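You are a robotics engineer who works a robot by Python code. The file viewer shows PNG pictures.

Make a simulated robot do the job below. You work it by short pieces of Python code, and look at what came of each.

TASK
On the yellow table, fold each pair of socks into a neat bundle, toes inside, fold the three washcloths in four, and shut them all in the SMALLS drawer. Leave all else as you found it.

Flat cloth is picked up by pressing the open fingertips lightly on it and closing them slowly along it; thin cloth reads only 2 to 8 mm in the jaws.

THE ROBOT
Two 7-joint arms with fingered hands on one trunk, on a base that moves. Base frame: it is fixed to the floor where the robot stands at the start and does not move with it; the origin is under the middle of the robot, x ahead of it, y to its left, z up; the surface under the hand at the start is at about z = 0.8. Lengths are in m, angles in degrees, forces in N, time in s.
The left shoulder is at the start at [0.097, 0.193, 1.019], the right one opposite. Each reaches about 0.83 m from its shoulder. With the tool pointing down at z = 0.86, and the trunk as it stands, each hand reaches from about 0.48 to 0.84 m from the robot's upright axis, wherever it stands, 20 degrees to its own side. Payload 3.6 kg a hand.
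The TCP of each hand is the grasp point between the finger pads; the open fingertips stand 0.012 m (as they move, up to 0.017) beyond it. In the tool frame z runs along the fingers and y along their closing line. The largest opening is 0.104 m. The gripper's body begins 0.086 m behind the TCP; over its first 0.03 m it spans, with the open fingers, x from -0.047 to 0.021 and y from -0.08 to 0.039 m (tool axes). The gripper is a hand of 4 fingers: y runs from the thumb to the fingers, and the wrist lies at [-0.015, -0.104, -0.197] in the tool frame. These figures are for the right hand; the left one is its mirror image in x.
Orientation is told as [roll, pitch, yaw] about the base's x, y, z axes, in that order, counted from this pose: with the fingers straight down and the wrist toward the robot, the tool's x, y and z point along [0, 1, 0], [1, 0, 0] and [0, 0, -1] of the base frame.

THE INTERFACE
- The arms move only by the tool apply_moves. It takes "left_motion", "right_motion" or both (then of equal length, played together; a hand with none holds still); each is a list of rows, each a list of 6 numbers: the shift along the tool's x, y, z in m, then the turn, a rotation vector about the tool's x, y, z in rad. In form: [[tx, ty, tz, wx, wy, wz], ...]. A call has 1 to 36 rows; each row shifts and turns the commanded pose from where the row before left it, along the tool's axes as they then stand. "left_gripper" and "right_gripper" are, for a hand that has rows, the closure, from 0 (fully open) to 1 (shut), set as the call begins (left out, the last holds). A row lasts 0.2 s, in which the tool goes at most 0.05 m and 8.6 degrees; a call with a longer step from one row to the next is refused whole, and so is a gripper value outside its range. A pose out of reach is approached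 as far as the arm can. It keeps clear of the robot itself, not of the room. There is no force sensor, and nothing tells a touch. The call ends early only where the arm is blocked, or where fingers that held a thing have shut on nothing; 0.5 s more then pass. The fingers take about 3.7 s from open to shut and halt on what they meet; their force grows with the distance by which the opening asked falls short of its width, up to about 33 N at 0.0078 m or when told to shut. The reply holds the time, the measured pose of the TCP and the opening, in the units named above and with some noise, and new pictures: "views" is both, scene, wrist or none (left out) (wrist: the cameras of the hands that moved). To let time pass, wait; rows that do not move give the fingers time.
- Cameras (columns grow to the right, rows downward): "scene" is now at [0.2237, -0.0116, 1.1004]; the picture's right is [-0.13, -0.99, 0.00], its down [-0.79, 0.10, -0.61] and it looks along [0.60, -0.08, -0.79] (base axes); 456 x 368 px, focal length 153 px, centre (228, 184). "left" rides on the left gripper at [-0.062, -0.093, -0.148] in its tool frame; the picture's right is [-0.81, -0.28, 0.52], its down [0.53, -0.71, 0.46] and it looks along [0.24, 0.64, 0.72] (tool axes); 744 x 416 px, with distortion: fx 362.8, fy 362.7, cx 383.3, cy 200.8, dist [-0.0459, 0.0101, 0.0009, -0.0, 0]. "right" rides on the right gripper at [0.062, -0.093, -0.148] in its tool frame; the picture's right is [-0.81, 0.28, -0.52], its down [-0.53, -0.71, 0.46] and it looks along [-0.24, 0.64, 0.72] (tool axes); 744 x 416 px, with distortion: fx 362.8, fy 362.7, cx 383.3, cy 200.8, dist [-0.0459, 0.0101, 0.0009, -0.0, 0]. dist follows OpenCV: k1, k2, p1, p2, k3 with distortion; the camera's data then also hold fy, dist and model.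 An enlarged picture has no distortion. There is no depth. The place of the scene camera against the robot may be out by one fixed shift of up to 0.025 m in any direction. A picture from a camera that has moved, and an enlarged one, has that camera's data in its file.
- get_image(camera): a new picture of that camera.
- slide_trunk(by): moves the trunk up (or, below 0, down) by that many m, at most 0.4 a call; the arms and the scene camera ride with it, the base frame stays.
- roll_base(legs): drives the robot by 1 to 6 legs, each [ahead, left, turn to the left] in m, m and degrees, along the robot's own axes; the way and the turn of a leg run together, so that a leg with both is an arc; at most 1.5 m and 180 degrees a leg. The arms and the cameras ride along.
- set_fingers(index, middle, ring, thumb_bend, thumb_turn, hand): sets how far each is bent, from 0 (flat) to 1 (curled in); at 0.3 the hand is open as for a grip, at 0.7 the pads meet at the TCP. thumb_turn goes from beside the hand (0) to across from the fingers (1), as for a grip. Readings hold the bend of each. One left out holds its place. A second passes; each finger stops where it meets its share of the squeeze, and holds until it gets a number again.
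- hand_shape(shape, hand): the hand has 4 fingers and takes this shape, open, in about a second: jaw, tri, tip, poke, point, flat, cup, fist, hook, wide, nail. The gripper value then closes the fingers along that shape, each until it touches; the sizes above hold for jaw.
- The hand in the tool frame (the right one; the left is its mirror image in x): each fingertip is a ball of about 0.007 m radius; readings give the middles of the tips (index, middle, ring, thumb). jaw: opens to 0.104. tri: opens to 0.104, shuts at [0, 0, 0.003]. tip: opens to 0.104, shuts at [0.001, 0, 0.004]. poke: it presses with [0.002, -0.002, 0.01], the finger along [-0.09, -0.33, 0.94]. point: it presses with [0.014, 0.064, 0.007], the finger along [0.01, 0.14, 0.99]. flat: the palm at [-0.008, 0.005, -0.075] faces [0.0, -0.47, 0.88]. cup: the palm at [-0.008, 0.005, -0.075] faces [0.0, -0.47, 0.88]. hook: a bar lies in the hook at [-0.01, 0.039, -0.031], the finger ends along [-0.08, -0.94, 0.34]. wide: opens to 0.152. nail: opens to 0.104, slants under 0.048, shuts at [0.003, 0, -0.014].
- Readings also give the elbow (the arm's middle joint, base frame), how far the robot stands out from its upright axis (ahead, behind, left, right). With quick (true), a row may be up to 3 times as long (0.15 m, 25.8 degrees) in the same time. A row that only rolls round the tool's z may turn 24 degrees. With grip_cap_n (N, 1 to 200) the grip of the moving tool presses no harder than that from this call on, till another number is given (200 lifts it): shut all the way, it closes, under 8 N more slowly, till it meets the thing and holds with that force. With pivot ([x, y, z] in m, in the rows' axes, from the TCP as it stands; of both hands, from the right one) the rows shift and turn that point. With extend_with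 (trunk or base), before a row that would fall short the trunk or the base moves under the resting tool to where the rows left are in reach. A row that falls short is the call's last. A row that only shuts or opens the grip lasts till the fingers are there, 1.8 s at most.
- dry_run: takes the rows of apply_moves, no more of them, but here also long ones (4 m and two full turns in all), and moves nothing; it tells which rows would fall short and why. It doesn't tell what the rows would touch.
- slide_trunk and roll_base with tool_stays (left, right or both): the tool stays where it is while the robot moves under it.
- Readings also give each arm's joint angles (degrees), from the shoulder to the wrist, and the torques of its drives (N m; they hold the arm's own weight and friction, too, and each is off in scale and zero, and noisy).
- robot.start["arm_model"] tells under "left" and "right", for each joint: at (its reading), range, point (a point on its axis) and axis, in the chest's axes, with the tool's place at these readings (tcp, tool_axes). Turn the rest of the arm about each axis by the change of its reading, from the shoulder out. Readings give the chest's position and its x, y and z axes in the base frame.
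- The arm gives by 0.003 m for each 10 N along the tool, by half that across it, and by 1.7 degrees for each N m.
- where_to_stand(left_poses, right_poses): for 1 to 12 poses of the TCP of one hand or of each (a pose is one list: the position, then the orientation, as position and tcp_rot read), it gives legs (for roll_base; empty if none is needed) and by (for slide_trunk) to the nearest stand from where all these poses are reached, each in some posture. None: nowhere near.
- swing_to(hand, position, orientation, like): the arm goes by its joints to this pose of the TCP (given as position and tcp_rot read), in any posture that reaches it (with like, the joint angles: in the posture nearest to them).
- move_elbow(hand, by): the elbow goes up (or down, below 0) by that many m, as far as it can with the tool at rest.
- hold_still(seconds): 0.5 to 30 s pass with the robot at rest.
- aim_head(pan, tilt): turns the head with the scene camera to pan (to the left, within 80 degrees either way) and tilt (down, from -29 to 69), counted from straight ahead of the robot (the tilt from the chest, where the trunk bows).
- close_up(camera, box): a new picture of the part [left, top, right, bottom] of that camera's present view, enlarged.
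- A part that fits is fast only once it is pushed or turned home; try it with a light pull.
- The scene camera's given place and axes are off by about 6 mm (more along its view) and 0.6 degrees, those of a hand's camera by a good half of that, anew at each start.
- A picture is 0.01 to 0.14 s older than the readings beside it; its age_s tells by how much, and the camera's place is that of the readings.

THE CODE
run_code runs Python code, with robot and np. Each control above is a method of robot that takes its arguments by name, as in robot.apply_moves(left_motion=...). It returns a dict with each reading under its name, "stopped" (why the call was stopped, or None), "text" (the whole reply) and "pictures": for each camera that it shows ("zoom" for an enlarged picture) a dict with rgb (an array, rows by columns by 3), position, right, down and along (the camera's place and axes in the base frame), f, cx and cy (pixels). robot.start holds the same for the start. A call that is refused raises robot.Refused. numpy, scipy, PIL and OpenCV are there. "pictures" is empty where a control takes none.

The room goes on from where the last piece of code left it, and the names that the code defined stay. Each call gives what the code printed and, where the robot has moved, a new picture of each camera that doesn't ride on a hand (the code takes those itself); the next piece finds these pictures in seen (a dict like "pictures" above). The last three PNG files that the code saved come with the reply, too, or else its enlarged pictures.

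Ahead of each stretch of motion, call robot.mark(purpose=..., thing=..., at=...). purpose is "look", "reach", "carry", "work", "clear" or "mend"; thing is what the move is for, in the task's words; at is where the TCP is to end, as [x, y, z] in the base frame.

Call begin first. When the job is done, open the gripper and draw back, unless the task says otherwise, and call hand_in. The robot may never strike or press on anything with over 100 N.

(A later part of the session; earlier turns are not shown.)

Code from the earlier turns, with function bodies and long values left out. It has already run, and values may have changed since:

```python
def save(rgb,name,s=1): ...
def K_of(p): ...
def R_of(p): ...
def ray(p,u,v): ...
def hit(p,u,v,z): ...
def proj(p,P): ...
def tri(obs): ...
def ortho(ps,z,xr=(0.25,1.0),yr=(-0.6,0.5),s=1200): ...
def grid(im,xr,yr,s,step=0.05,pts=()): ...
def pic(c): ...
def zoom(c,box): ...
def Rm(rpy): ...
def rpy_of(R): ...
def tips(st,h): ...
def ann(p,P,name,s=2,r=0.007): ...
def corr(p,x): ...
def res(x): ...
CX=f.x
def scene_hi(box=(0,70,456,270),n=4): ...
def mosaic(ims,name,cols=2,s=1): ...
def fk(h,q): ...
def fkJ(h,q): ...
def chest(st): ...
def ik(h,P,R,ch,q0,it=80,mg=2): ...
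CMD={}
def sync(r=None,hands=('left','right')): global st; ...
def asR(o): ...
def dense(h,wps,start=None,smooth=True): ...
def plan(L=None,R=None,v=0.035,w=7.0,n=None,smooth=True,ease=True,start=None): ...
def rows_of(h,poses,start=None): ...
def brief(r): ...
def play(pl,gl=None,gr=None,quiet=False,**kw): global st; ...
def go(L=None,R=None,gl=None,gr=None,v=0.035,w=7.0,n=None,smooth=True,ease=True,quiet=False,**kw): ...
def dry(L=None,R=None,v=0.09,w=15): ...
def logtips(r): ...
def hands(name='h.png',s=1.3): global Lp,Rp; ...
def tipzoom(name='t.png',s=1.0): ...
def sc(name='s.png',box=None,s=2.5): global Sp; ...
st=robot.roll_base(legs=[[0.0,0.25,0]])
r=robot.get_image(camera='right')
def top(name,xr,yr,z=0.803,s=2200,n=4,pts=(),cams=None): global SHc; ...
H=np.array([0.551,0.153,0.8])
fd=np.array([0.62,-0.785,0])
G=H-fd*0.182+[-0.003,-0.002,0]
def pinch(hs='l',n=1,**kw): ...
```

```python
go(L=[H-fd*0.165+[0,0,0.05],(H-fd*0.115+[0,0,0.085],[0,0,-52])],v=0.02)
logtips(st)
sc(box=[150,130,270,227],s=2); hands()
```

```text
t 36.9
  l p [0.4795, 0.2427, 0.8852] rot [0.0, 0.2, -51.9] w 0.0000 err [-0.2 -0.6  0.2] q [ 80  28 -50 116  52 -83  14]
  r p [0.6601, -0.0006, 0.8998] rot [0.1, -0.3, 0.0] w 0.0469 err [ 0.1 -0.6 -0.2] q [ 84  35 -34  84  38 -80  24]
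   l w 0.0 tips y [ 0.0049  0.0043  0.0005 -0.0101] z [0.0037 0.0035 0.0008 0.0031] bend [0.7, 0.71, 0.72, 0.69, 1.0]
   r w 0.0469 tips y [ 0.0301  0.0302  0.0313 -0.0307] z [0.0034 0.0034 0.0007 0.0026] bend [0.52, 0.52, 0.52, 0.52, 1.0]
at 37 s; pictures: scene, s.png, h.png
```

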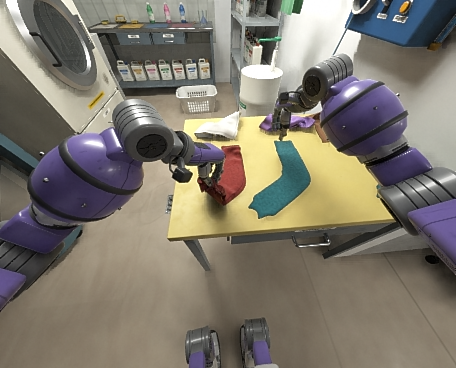

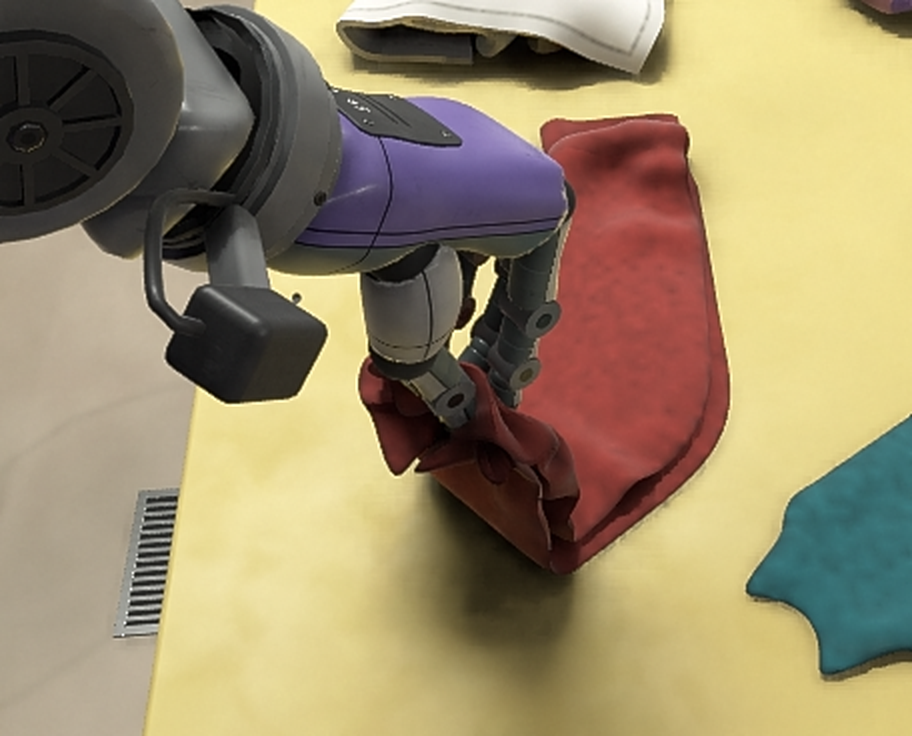

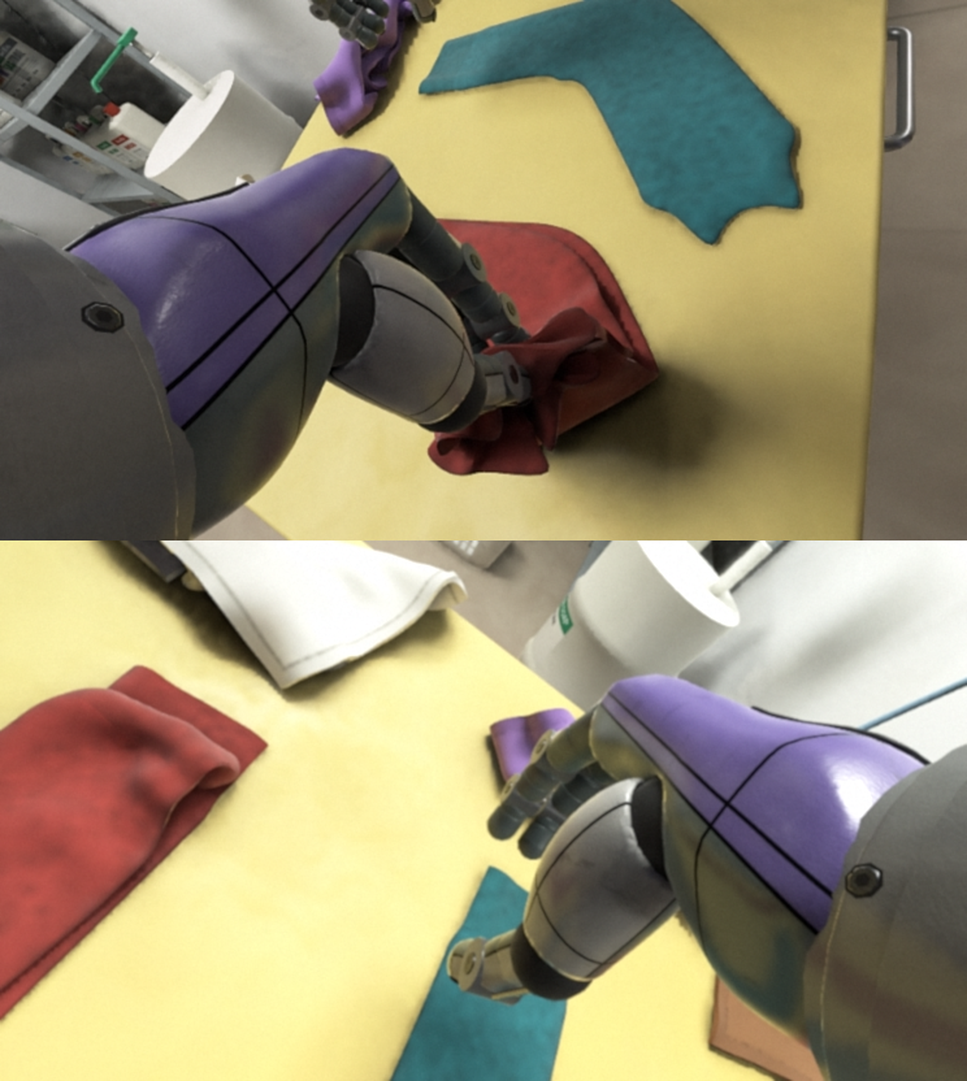

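```python
robot.mark(purpose='work',thing='red socks: fold the toes in',at=[0.578,0.16,0.826])
go(L=[[0.52,0.20,0.90],([0.56,0.172,0.865],[0,14,-35]),([0.578,0.161,0.828],[0,20,-30])],R=[[0.66,-0.03,0.90]],v=0.02)
sc(box=[165,120,285,217],s=2); hands()
```

```text
t 40.0
  l p [0.5775, 0.1608, 0.8277] rot [0.1, 20.0, -30.0] w 0.0000 err [-0.5 -0.2 -0.3] q [ 96  -3 -61  60  46 -84  22]
  r p [0.6597, -0.0304, 0.9001] rot [0.2, -0.3, 0.0] w 0.0469 err [-0.3 -0.4  0.1] q [ 83  38 -32  83  41 -79  20]
at 40 s; pictures: scene, s.png, h.png
```

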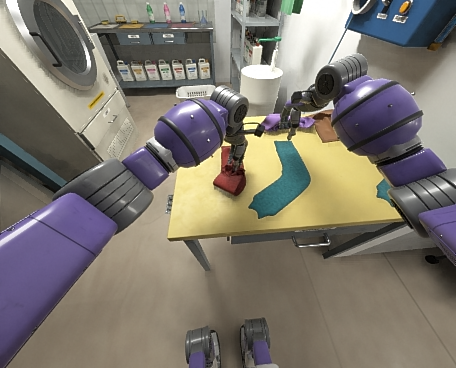

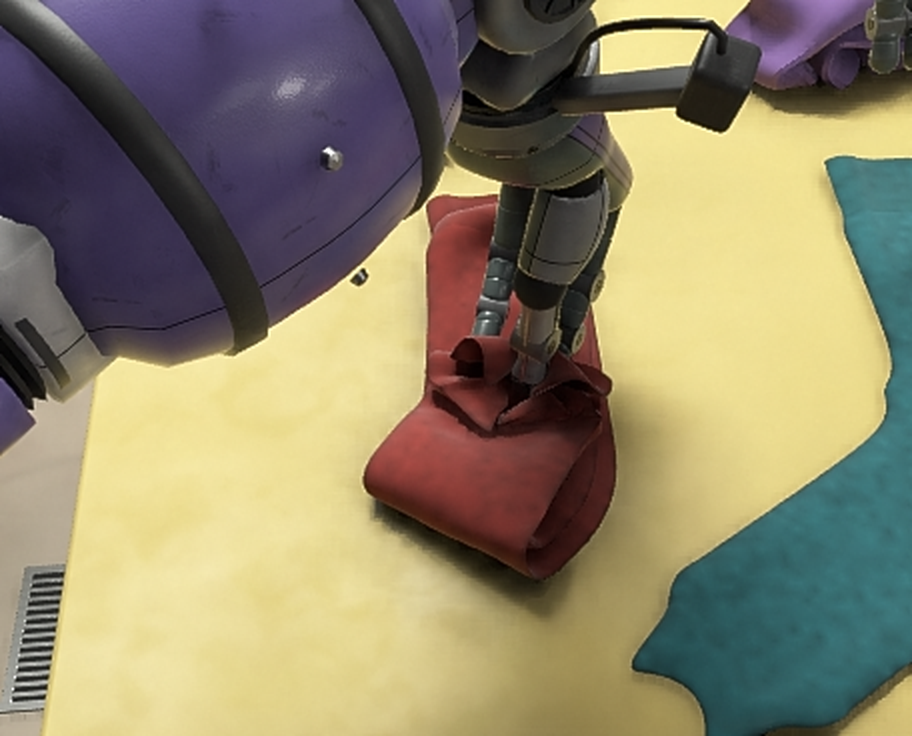

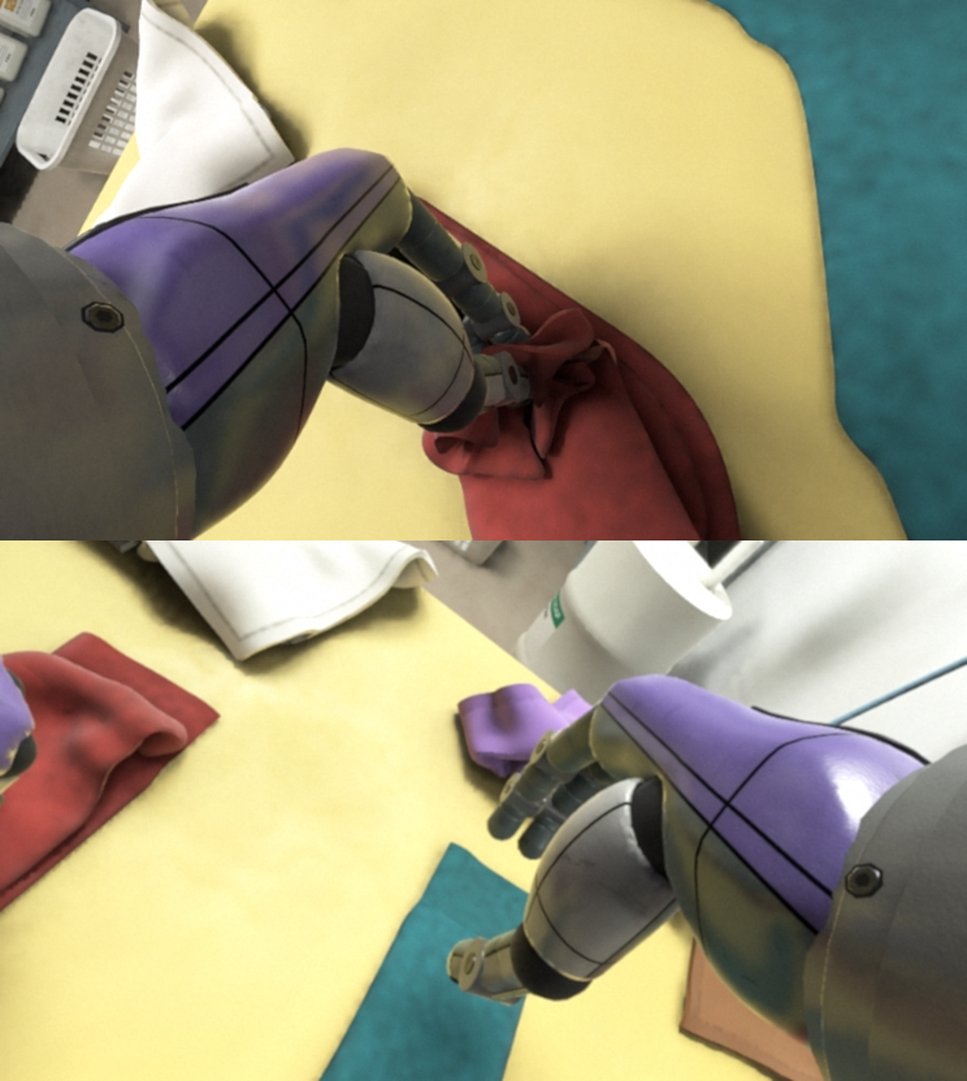

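```python
def release(hs='l',g=0.72,**kw):
    a={h:[CMD[h]] for h in ('left','right') if h[0] in hs}
    play(a,gl=g if 'l' in hs else None,gr=g if 'r' in hs else None,**kw); logtips(st)
robot.mark(purpose='clear',thing='red socks: toes',at=[0.52,0.36,0.92])
release('l',0.72)
tipzoom('a.png')
go(L=[([0.592,0.153,0.875],[0,15,-30]),[0.56,0.26,0.915],([0.50,0.39,0.92],[0,0,-30])],R=[[0.66,-0.03,0.90],[0.675,0.02,0.895],[0.69,0.09,0.885]],gl=0.55,gr=0.55)
sc(box=[175,125,285,214],s=2); top('o.png',(0.42,0.8),(0.03,0.32),z=0.808,s=2800)
mosaic([pic('right')['rgb'],pic('left')['rgb']],'h.png',1,1.3)
```

```text
t 41.0
  l p [0.5775, 0.1609, 0.8274] rot [0.1, 20.0, -30.0] w 0.0304 err [-0.5 -0.1 -0.6] q [ 96  -3 -61  60  46 -84  22]
  r p [0.6597, -0.0305, 0.9002] rot [0.1, -0.3, 0.0] w 0.0469 err [-0.3 -0.5  0.2] q [ 83  38 -32  83  41 -79  20]
   l w 0.0304 tips y [ 0.0223  0.022   0.0223 -0.0228] z [0.0045 0.0037 0.     0.0034] bend [0.58, 0.58, 0.59, 0.58, 1.0]
   r w 0.0469 tips y [ 0.0301  0.0302  0.0313 -0.0307] z [0.0034 0.0034 0.0007 0.0026] bend [0.52, 0.52, 0.52, 0.52, 1.0]
t 43.6
  l p [0.4996, 0.3896, 0.9197] rot [0.0, 0.1, -29.9] w 0.0470 err [-0.4 -0.4 -0.3] q [ 79  50 -42 122  58 -81  26]
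  r p [0.6896, 0.0898, 0.8854] rot [0.1, -0.3, 0.0] w 0.0469 err [-0.4 -0.2  0.4] q [ 88  22 -39  75  30 -79  29]
at 44 s; pictures: scene, s.png, o.png, h.png
```

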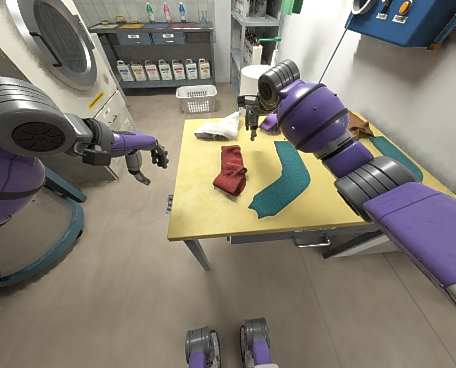

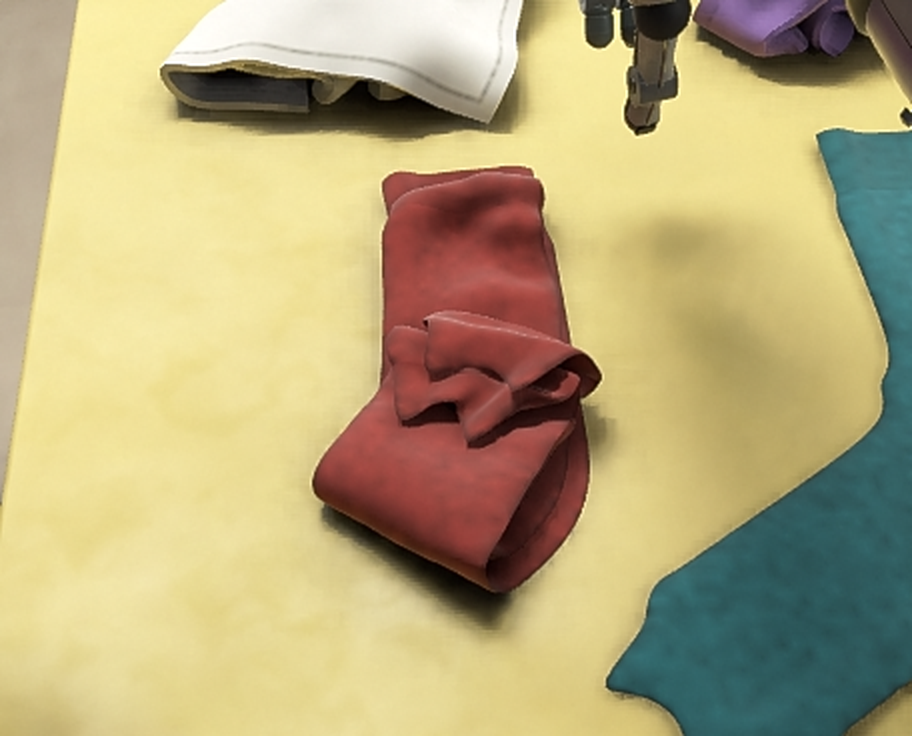

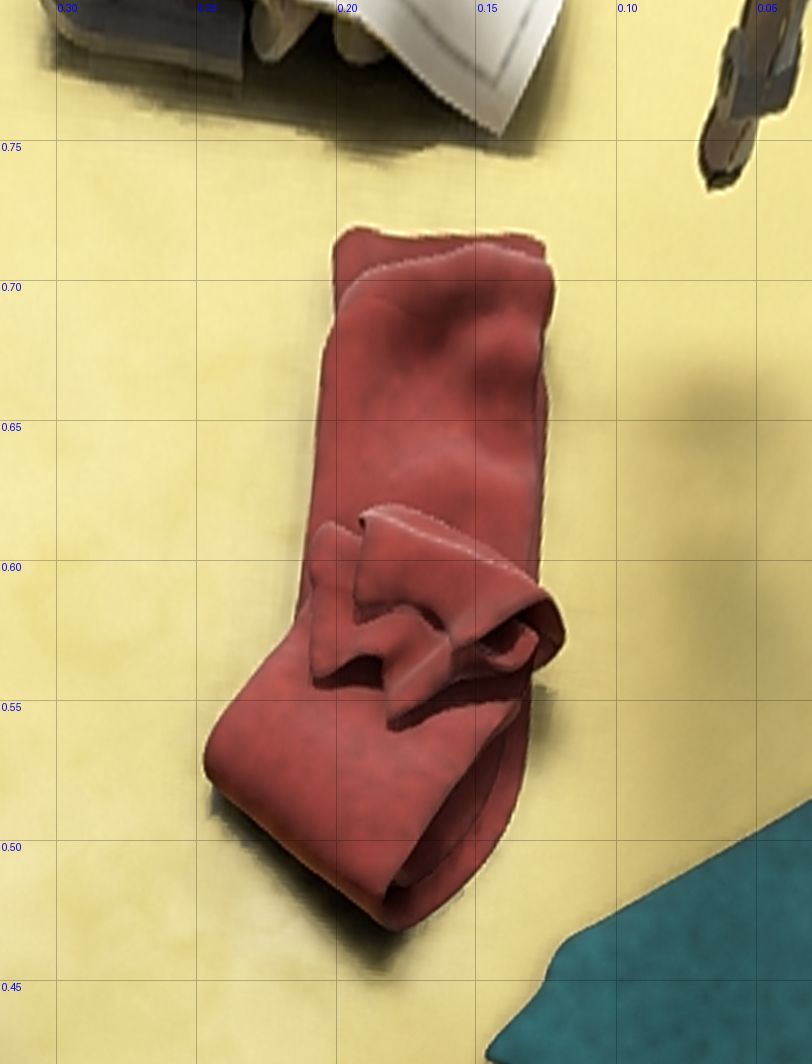

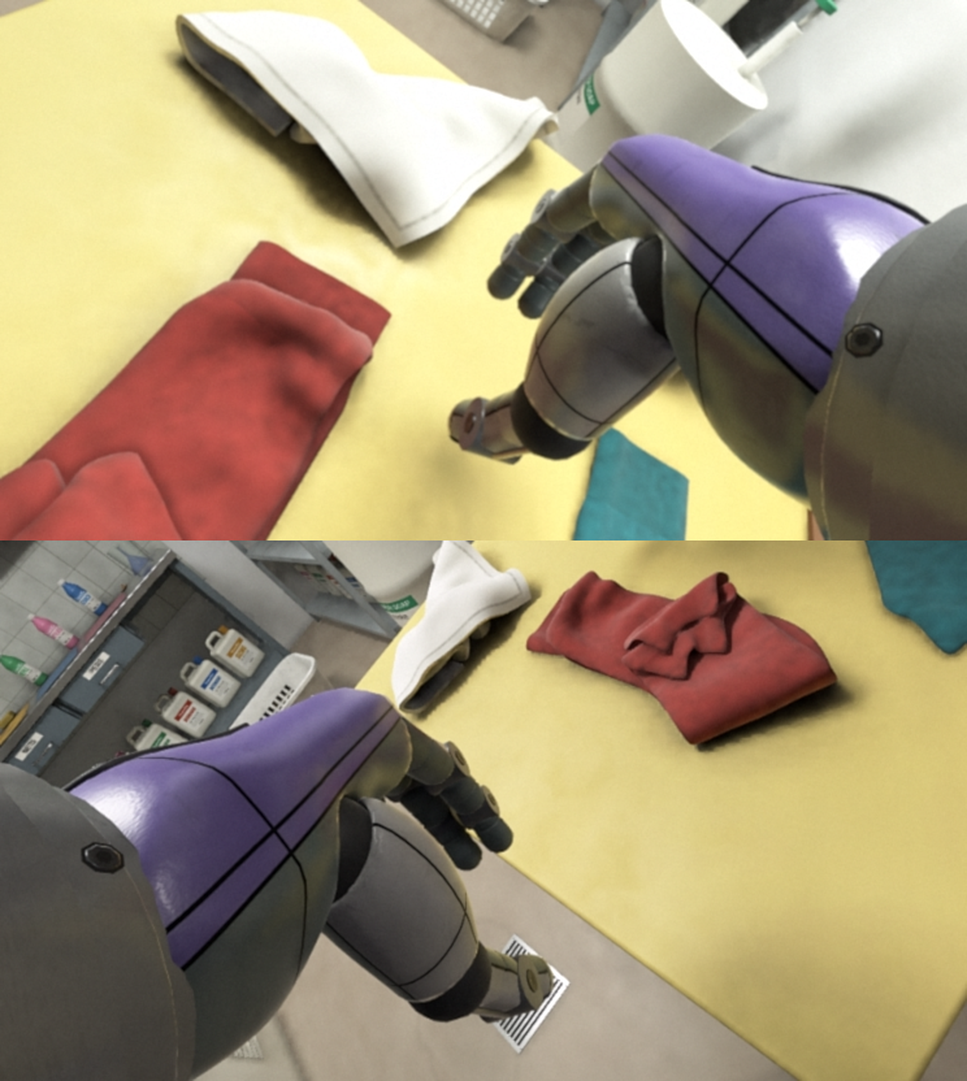

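```python
robot.mark(purpose='reach',thing='red socks: cuffs',at=[0.697,0.168,0.812])
go(R=[([0.697,0.16,0.85],[0,3,0]),[0.697,0.168,0.825],[0.697,0.168,0.8115]],gr=0.72,v=0.022); logtips(st)
mosaic([zoom('right',[206,170,506,400])['rgb'],zoom('left',[380,0,680,200])['rgb']],'a.png')
robot.mark(purpose='work',thing='red socks: fold the cuffs over the toes',at=[0.535,0.185,0.84])
pinch('r')
go(R=[[0.685,0.168,0.845],([0.645,0.168,0.88],[0,-8,0])],v=0.02)
mosaic([zoom('right',[206,170,506,400])['rgb'],zoom('left',[380,0,680,200])['rgb']],'b.png')
sc(box=[175,125,285,214],s=2)
```

```text
t 45.6
  l p [0.4997, 0.3895, 0.92] rot [0.0, 0.2, -29.9] w 0.0470 err [-0.3 -0.5  0. ] q [ 80  50 -42 122  58 -81  26]
  r p [0.6972, 0.168, 0.8145] rot [0.1, 2.6, 0.1] w 0.0290 err [0.2 0.  3. ] q [ 88  11 -46  61  25 -72  33]
   l w 0.047 tips y [ 0.03    0.0311  0.0315 -0.031 ] z [ 0.0038  0.0039 -0.0001  0.0031] bend [0.53, 0.52, 0.52, 0.52, 1.0]
   r w 0.029 tips y [ 0.0218  0.021   0.0215 -0.0228] z [ 0.0044  0.0042 -0.0006  0.0033] bend [0.59, 0.59, 0.59, 0.59, 1.0]
t 47.6
  l p [0.4995, 0.3896, 0.9199] rot [0.0, 0.2, -29.9] w 0.0470 err [-0.5 -0.4 -0.1] q [ 80  50 -42 122  58 -81  26]
  r p [0.6973, 0.1688, 0.8149] rot [0.1, 2.7, 0.1] w 0.0000 err [0.3 0.8 3.4] q [ 88  11 -46  61  25 -72  33]
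   l w 0.047 tips y [ 0.03    0.0311  0.0315 -0.031 ] z [ 0.0038  0.0039 -0.0001  0.0031] bend [0.53, 0.52, 0.52, 0.52, 1.0]
   r w 0.0 tips y [ 0.0018  0.0029  0.0003 -0.0127] z [0.0026 0.0041 0.001  0.0042] bend [0.7, 0.71, 0.72, 0.68, 1.0]
t 49.6
  l p [0.5, 0.3895, 0.9197] rot [0.0, 0.2, -29.9] w 0.0470 err [ 0.  -0.5 -0.3] q [ 80  50 -42 122  58 -81  26]
  r p [0.6442, 0.1671, 0.88] rot [-0.2, -8.1, 0.0] w 0.0000 err [-0.8 -0.9  0. ] q [ 81  20 -45  94  18 -83  43]
at 51 s; pictures: scene, a.png, b.png, s.png
```

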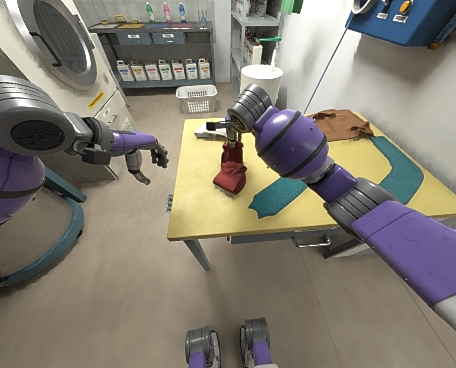

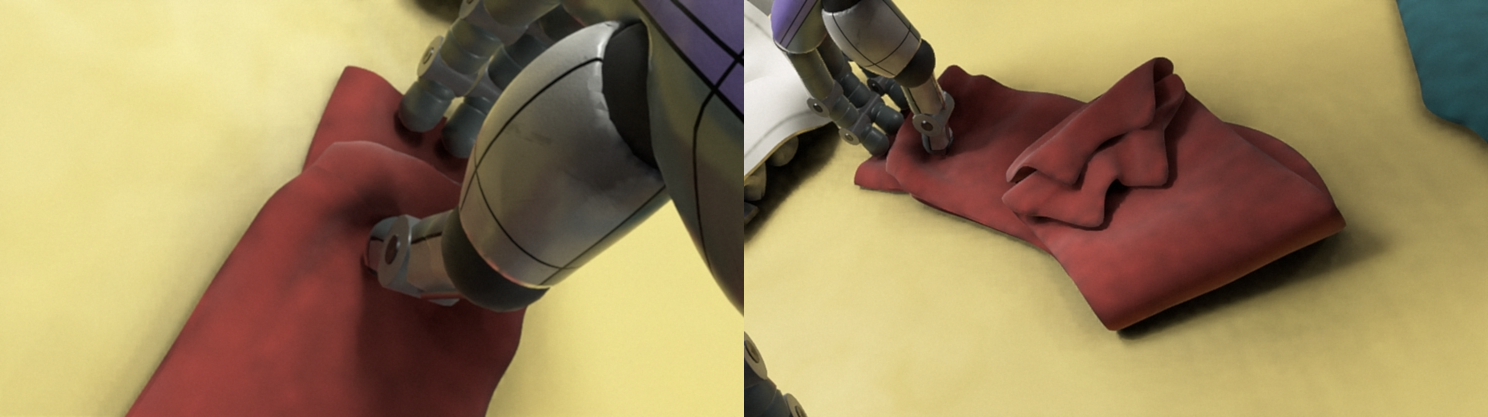

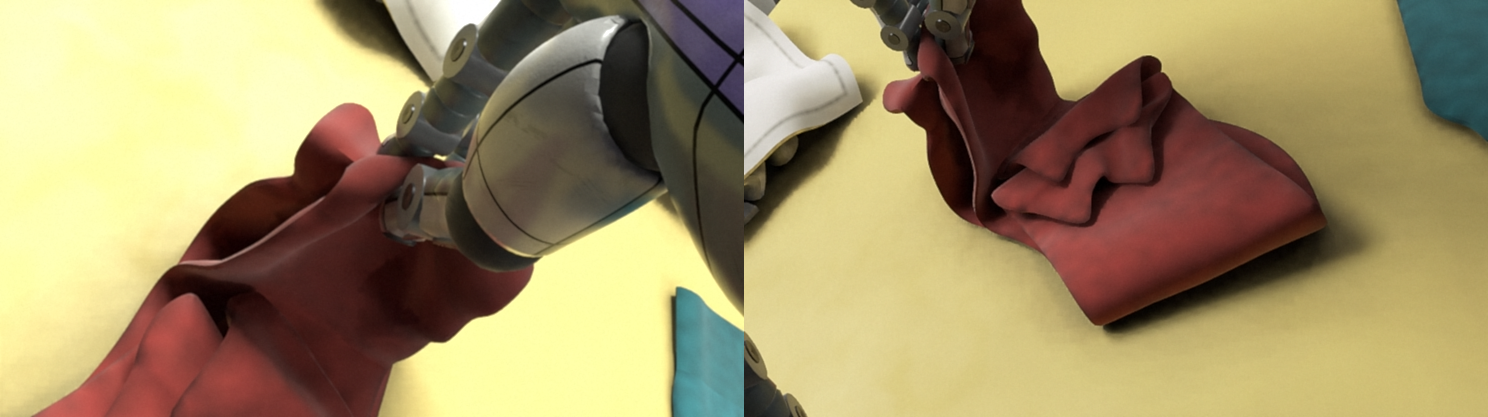

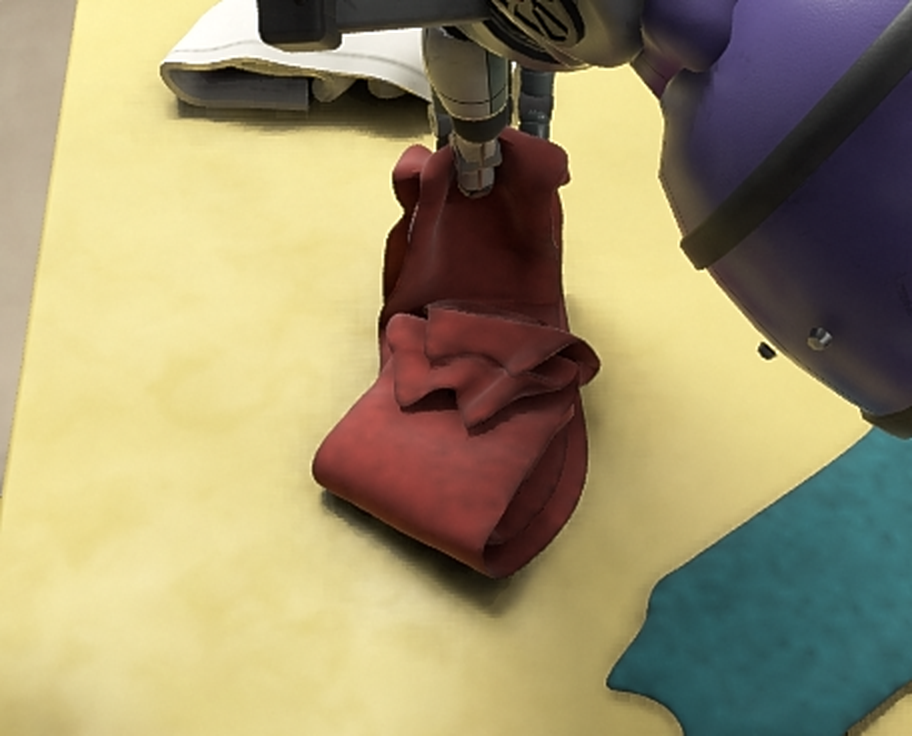

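```python
go(R=[([0.60,0.17,0.888],[0,-18,-4]),([0.555,0.178,0.868],[0,-28,-10]),([0.532,0.185,0.842],[0,-32,-14])],v=0.018)
mosaic([zoom('right',[206,170,506,400])['rgb'],zoom('left',[380,0,680,200])['rgb']],'b.png')
sc(box=[175,125,285,214],s=2)
```

```text
t 53.3
  l p [0.5, 0.3895, 0.9197] rot [0.0, 0.2, -29.9] w 0.0470 err [ 0.  -0.5 -0.3] q [ 80  50 -43 122  58 -81  26]
  r p [0.5313, 0.185, 0.8421] rot [0.1, -32.2, -14.0] w 0.0000 err [-0.7  0.   0.1] q [ 60  23 -61 119 -30 -93  70]
at 56 s; pictures: scene, b.png, s.png
```

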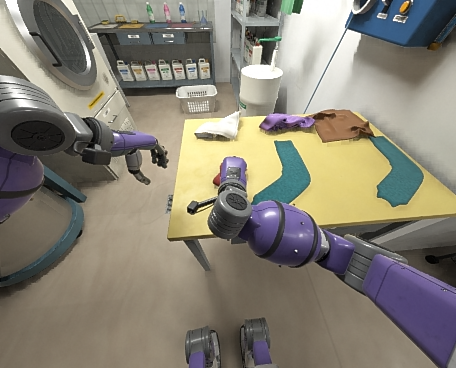

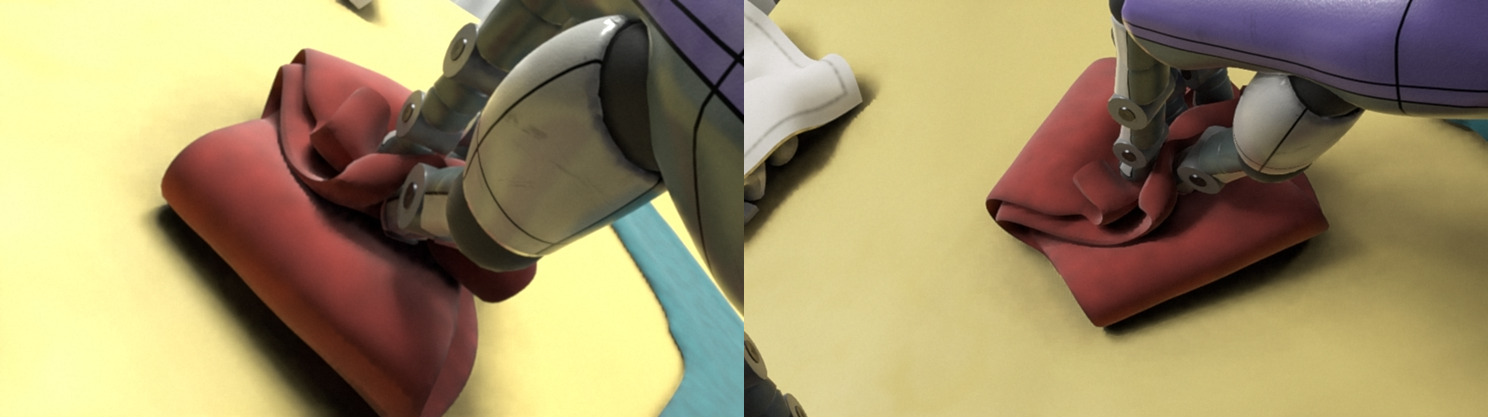

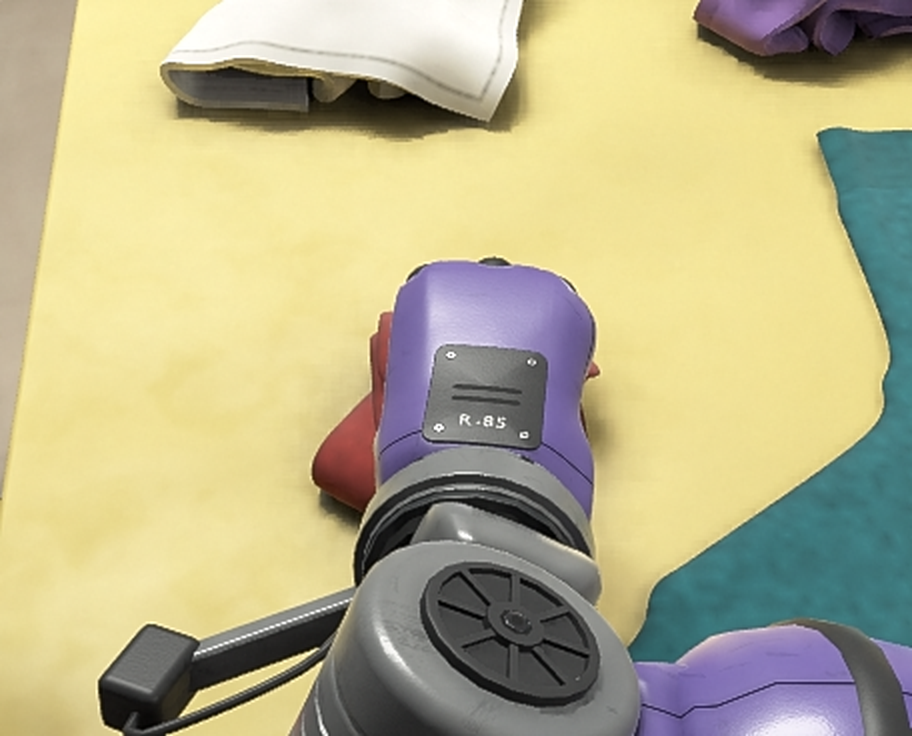

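```python
go(R=[([0.522,0.188,0.842],[0,-22,-14])],n=2,quiet=True)
release('r',0.82)
mosaic([zoom('right',[206,170,506,400])['rgb'],zoom('left',[380,0,680,200])['rgb']],'a.png')
go(R=[([0.495,0.195,0.842],[0,-8,-14]),([0.475,0.20,0.85],[0,-4,-14])],v=0.012)
mosaic([zoom('right',[206,170,506,400])['rgb'],zoom('left',[380,0,680,200])['rgb']],'b.png')
```

```text
t 62.1
  l p [0.5, 0.3894, 0.9197] rot [0.0, 0.2, -29.9] w 0.0470 err [ 0.  -0.6 -0.3] q [ 80  50 -43 122  58 -81  26]
  r p [0.5215, 0.1878, 0.8419] rot [0.2, -22.1, -14.0] w 0.0215 err [-0.5 -0.2 -0.1] q [ 61  20 -56 120 -19 -98  65]
   l w 0.047 tips y [ 0.03    0.0311  0.0315 -0.031 ] z [ 0.0038  0.0039 -0.0001  0.0031] bend [0.53, 0.52, 0.52, 0.52, 1.0]
   r w 0.0215 tips y [ 0.0156  0.0144  0.0152 -0.0072] z [ 0.0016  0.003   0.0001 -0.0002] bend [0.65, 0.65, 0.65, 0.65, 1.0]
t 64.9
  l p [0.5, 0.3893, 0.9197] rot [0.0, 0.2, -29.9] w 0.0470 err [ 0.  -0.7 -0.3] q [ 80  50 -43 122  58 -81  26]
  r p [0.4745, 0.1997, 0.85] rot [-0.1, -4.1, -13.8] w 0.0166 err [-0.5 -0.3  0. ] q [  62   15  -48  124   -3 -114   59]
at 65 s; pictures: scene, a.png, b.png
```

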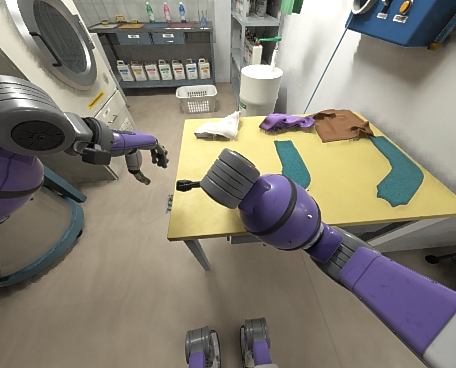

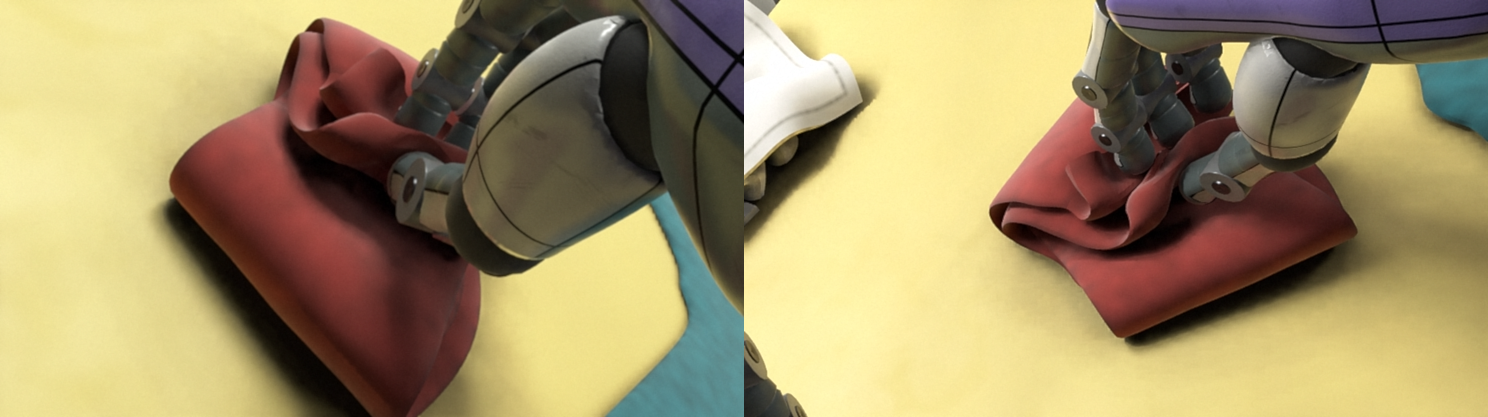

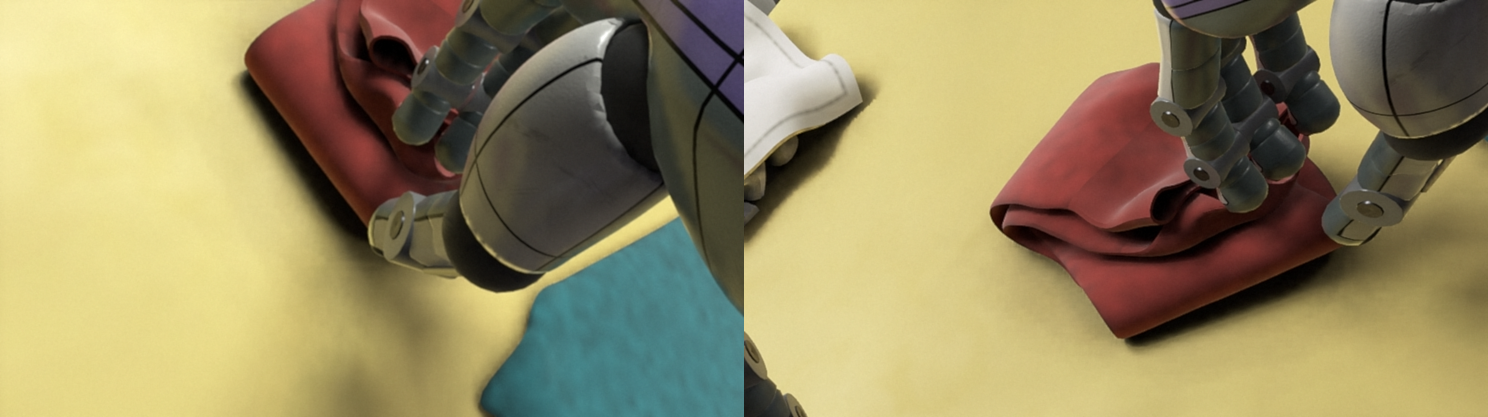

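```python
robot.mark(purpose='clear',thing='red sock bundle',at=[0.62,-0.08,0.90])
go(R=[([0.48,0.18,0.885],[0,-8,-8]),([0.53,0.07,0.91],[0,0,0]),([0.62,-0.08,0.90],[0,0,-5])],gr=0.7)
sc(box=[190,135,276,204],s=2); top('o.png',(0.42,0.7),(0.03,0.32),z=0.82,s=2800)
save(zoom('left',[400,0,680,157])['rgb'],'a.png',1.4)
chb=(np.array(st['chest position'])+[0,-0.30,0],chest(st)[1])
for h,P,o in [('right',[0.66,-0.478,0.812],[0,0,-5]),('left',[0.42,-0.335,0.812],[0,0,-58]),('right',[0.66,-0.43,0.93],[0,0,-5]),('right',[0.69,-0.06,0.812],[0,0,-5])]:
    q,e,pts=ik(h,P,Rm(o),chb,st[h+'_joint angles']); print(h,q.round(),round(e,4),'elbow',pts[3].round(3),'wrist',pts[5].round(3))
```

```text
t 67.5
  l p [0.5, 0.3894, 0.9197] rot [0.0, 0.2, -29.9] w 0.0470 err [ 0.  -0.6 -0.3] q [ 80  50 -43 122  58 -81  26]
  r p [0.6202, -0.0806, 0.9005] rot [0.1, -0.2, -4.9] w 0.0285 err [ 0.2 -0.6  0.5] q [ 72  39 -16  92  36 -86  18]
right [ 75.  38. -16.  61.  40. -65.  -2.] 0.0002 elbow [ 0.272 -0.432  0.972] wrist [ 0.554 -0.484  1.009]
left [ 84. -13. -75.  80.  34. -70.  26.] 0.0002 elbow [0.32  0.042 0.962] wrist [ 0.377 -0.238  1.009]
right [ 84.  39. -17.  74.  38. -83.   8.] 0.0004 elbow [ 0.293 -0.433  1.003] wrist [ 0.554 -0.436  1.127]
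right [ 85.  -1. -41.  59.   8. -75.  41.] 0.0004 elbow [ 0.343 -0.22   0.968] wrist [ 0.584 -0.066  1.009]
at 68 s; pictures: scene, s.png, o.png, a.png
```

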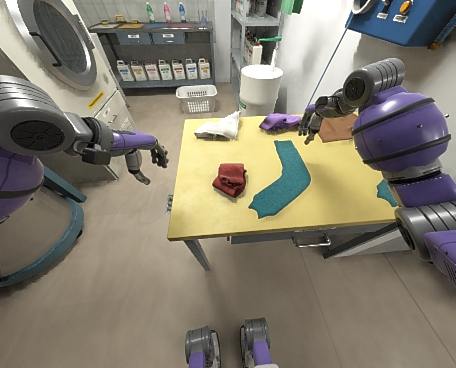

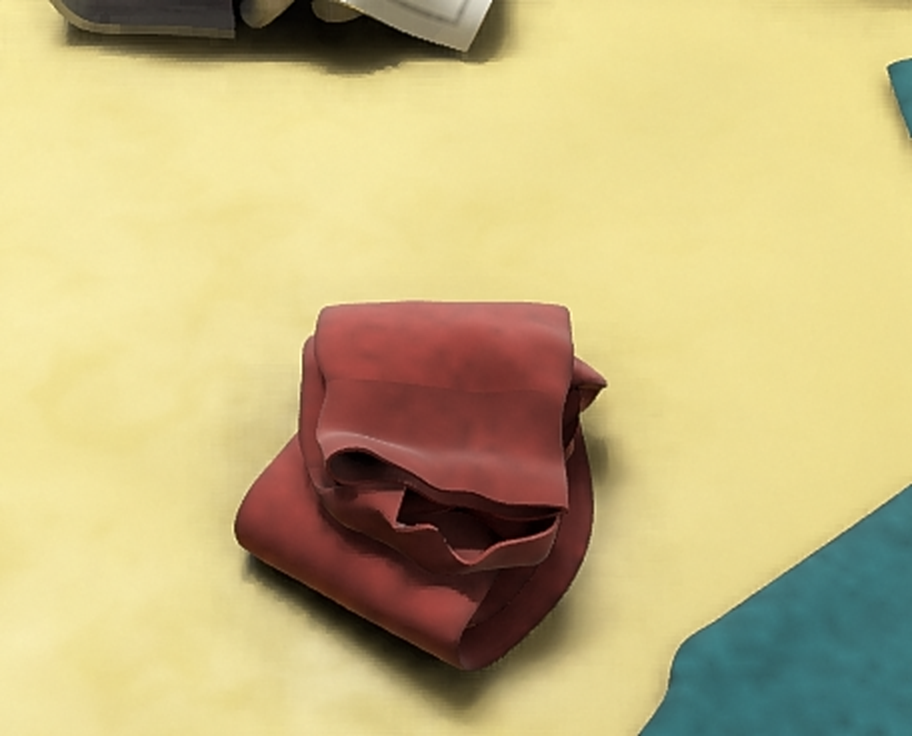

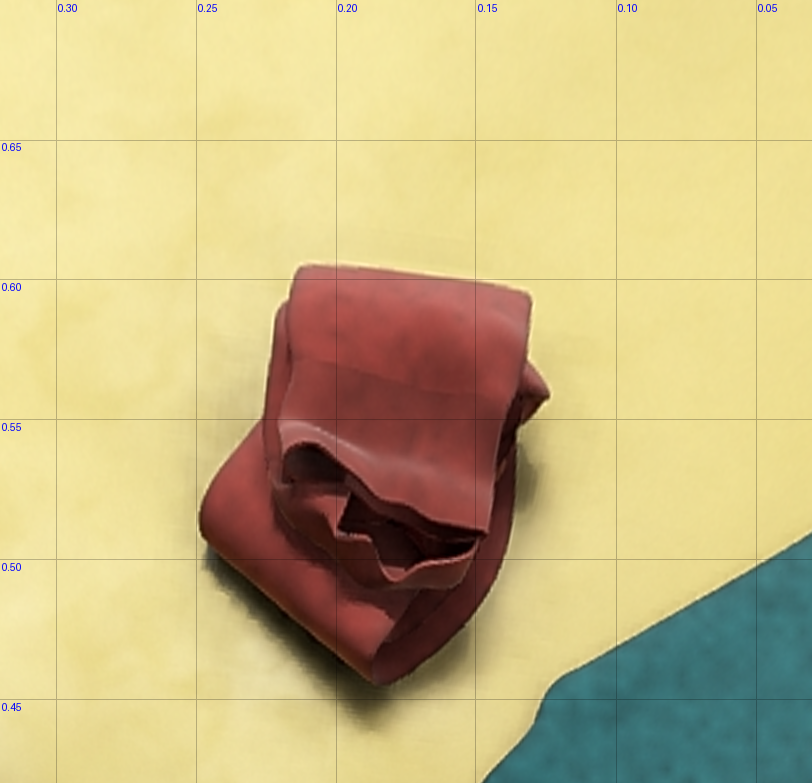

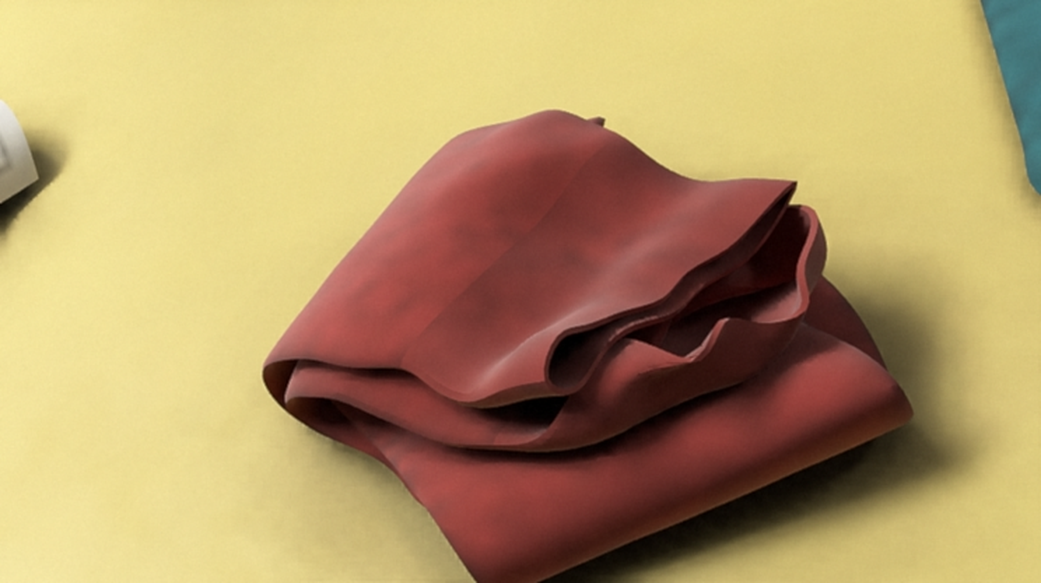

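```python
robot.mark(purpose='reach',thing='teal sock (cuff and toe)',at=[0.66,-0.478,0.84])
st=robot.roll_base(legs=[[0.0,-0.30,0]]); sync(st); brief(st); print(st['robot x, y, heading'])
top('o.png',(0.32,0.78),(-0.56,0.2),z=0.802,s=1800)
hands()
```

```text
t 70.8
  l p [0.5005, 0.0931, 0.9196] rot [0.0, 0.2, -29.7] w 0.0470 err [0. 0. 0.] q [ 80  50 -43 122  58 -81  26]
  r p [0.6216, -0.3761, 0.9002] rot [0.0, -0.3, -4.7] w 0.0285 err [0. 0. 0.] q [ 72  39 -16  92  36 -86  18]
[0.0026, -0.0511, 0.2]
at 71 s; pictures: scene, o.png, h.png
```

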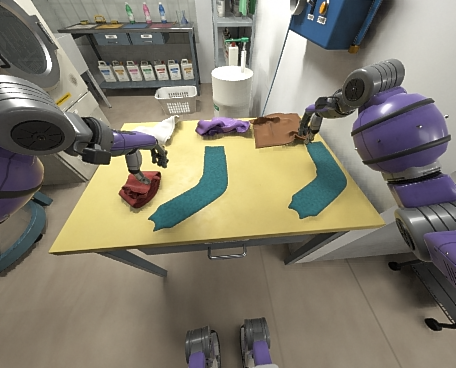

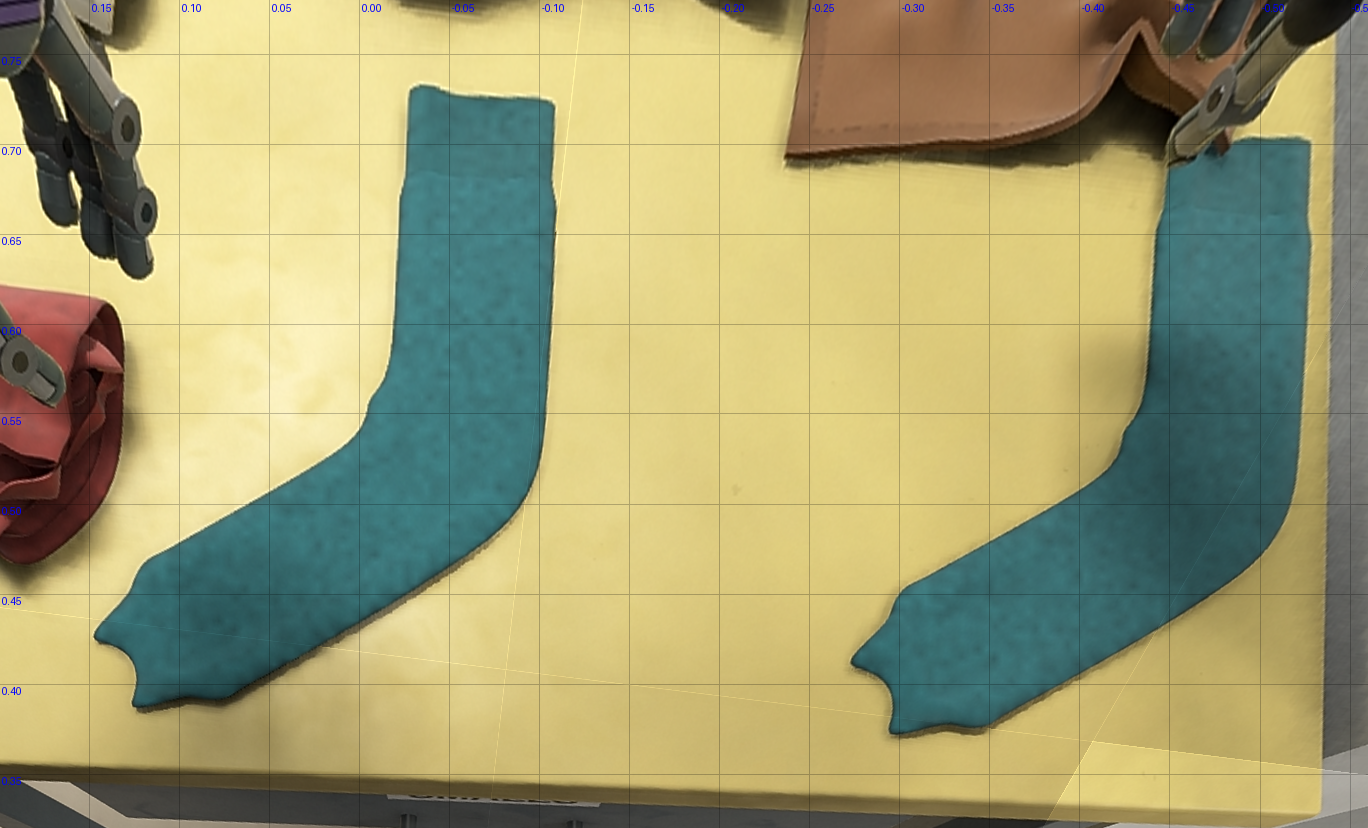

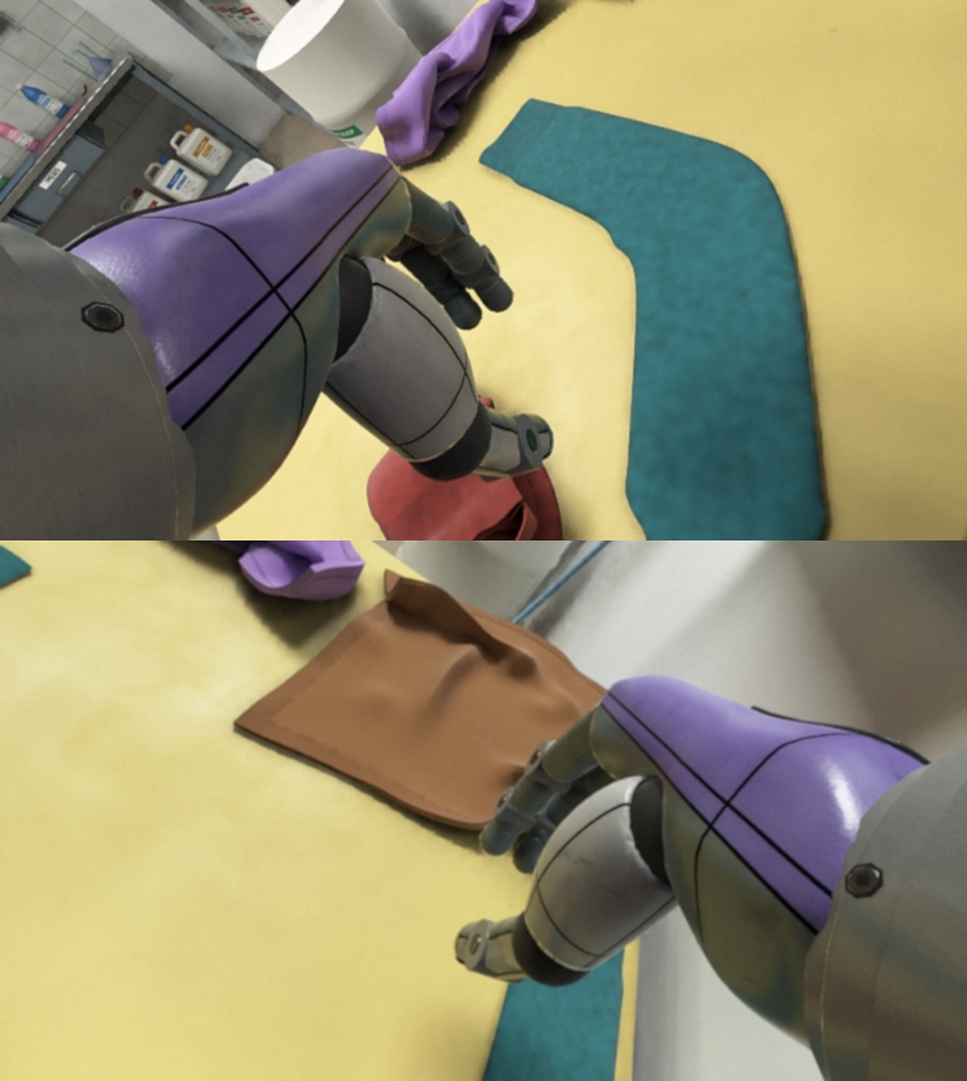

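```python
GL=np.array([0.417,-0.329,0.8]); GR=np.array([0.66,-0.483,0.8])
robot.mark(purpose='reach',thing='teal sock (cuff and toe)',at=[0.66,-0.483,0.812])
go(L=[[0.45,-0.15,0.89],(GL+[0,0,0.045],[0,0,-58]),GL+[0,0,0.0118]],R=[[0.645,-0.45,0.875],(GR+[0,0,0.045],[0,0,-4]),GR+[0,0,0.0118]],gl=0.7,gr=0.7); logtips(st)
tipzoom('a.png')
```

```text
t 74.1
  l p [0.4167, -0.3303, 0.8134] rot [-0.1, -0.2, -57.8] w 0.0305 err [-0.3 -1.3  1.6] q [ 98 -11 -90  81  45 -60  40]
  r p [0.6602, -0.4834, 0.8139] rot [0.1, -0.4, -4.2] w 0.0288 err [ 0.2 -0.4  2.1] q [ 75  38 -15  59  41 -64  -4]
   l w 0.0305 tips y [ 0.022   0.0218  0.0229 -0.0243] z [ 0.0046  0.0033 -0.0002  0.0028] bend [0.59, 0.59, 0.58, 0.58, 1.0]
   r w 0.0288 tips y [ 0.0221  0.0225  0.0228 -0.024 ] z [ 0.0036  0.0044 -0.0001  0.0031] bend [0.58, 0.58, 0.58, 0.59, 1.0]
at 74 s; pictures: scene, a.png
```

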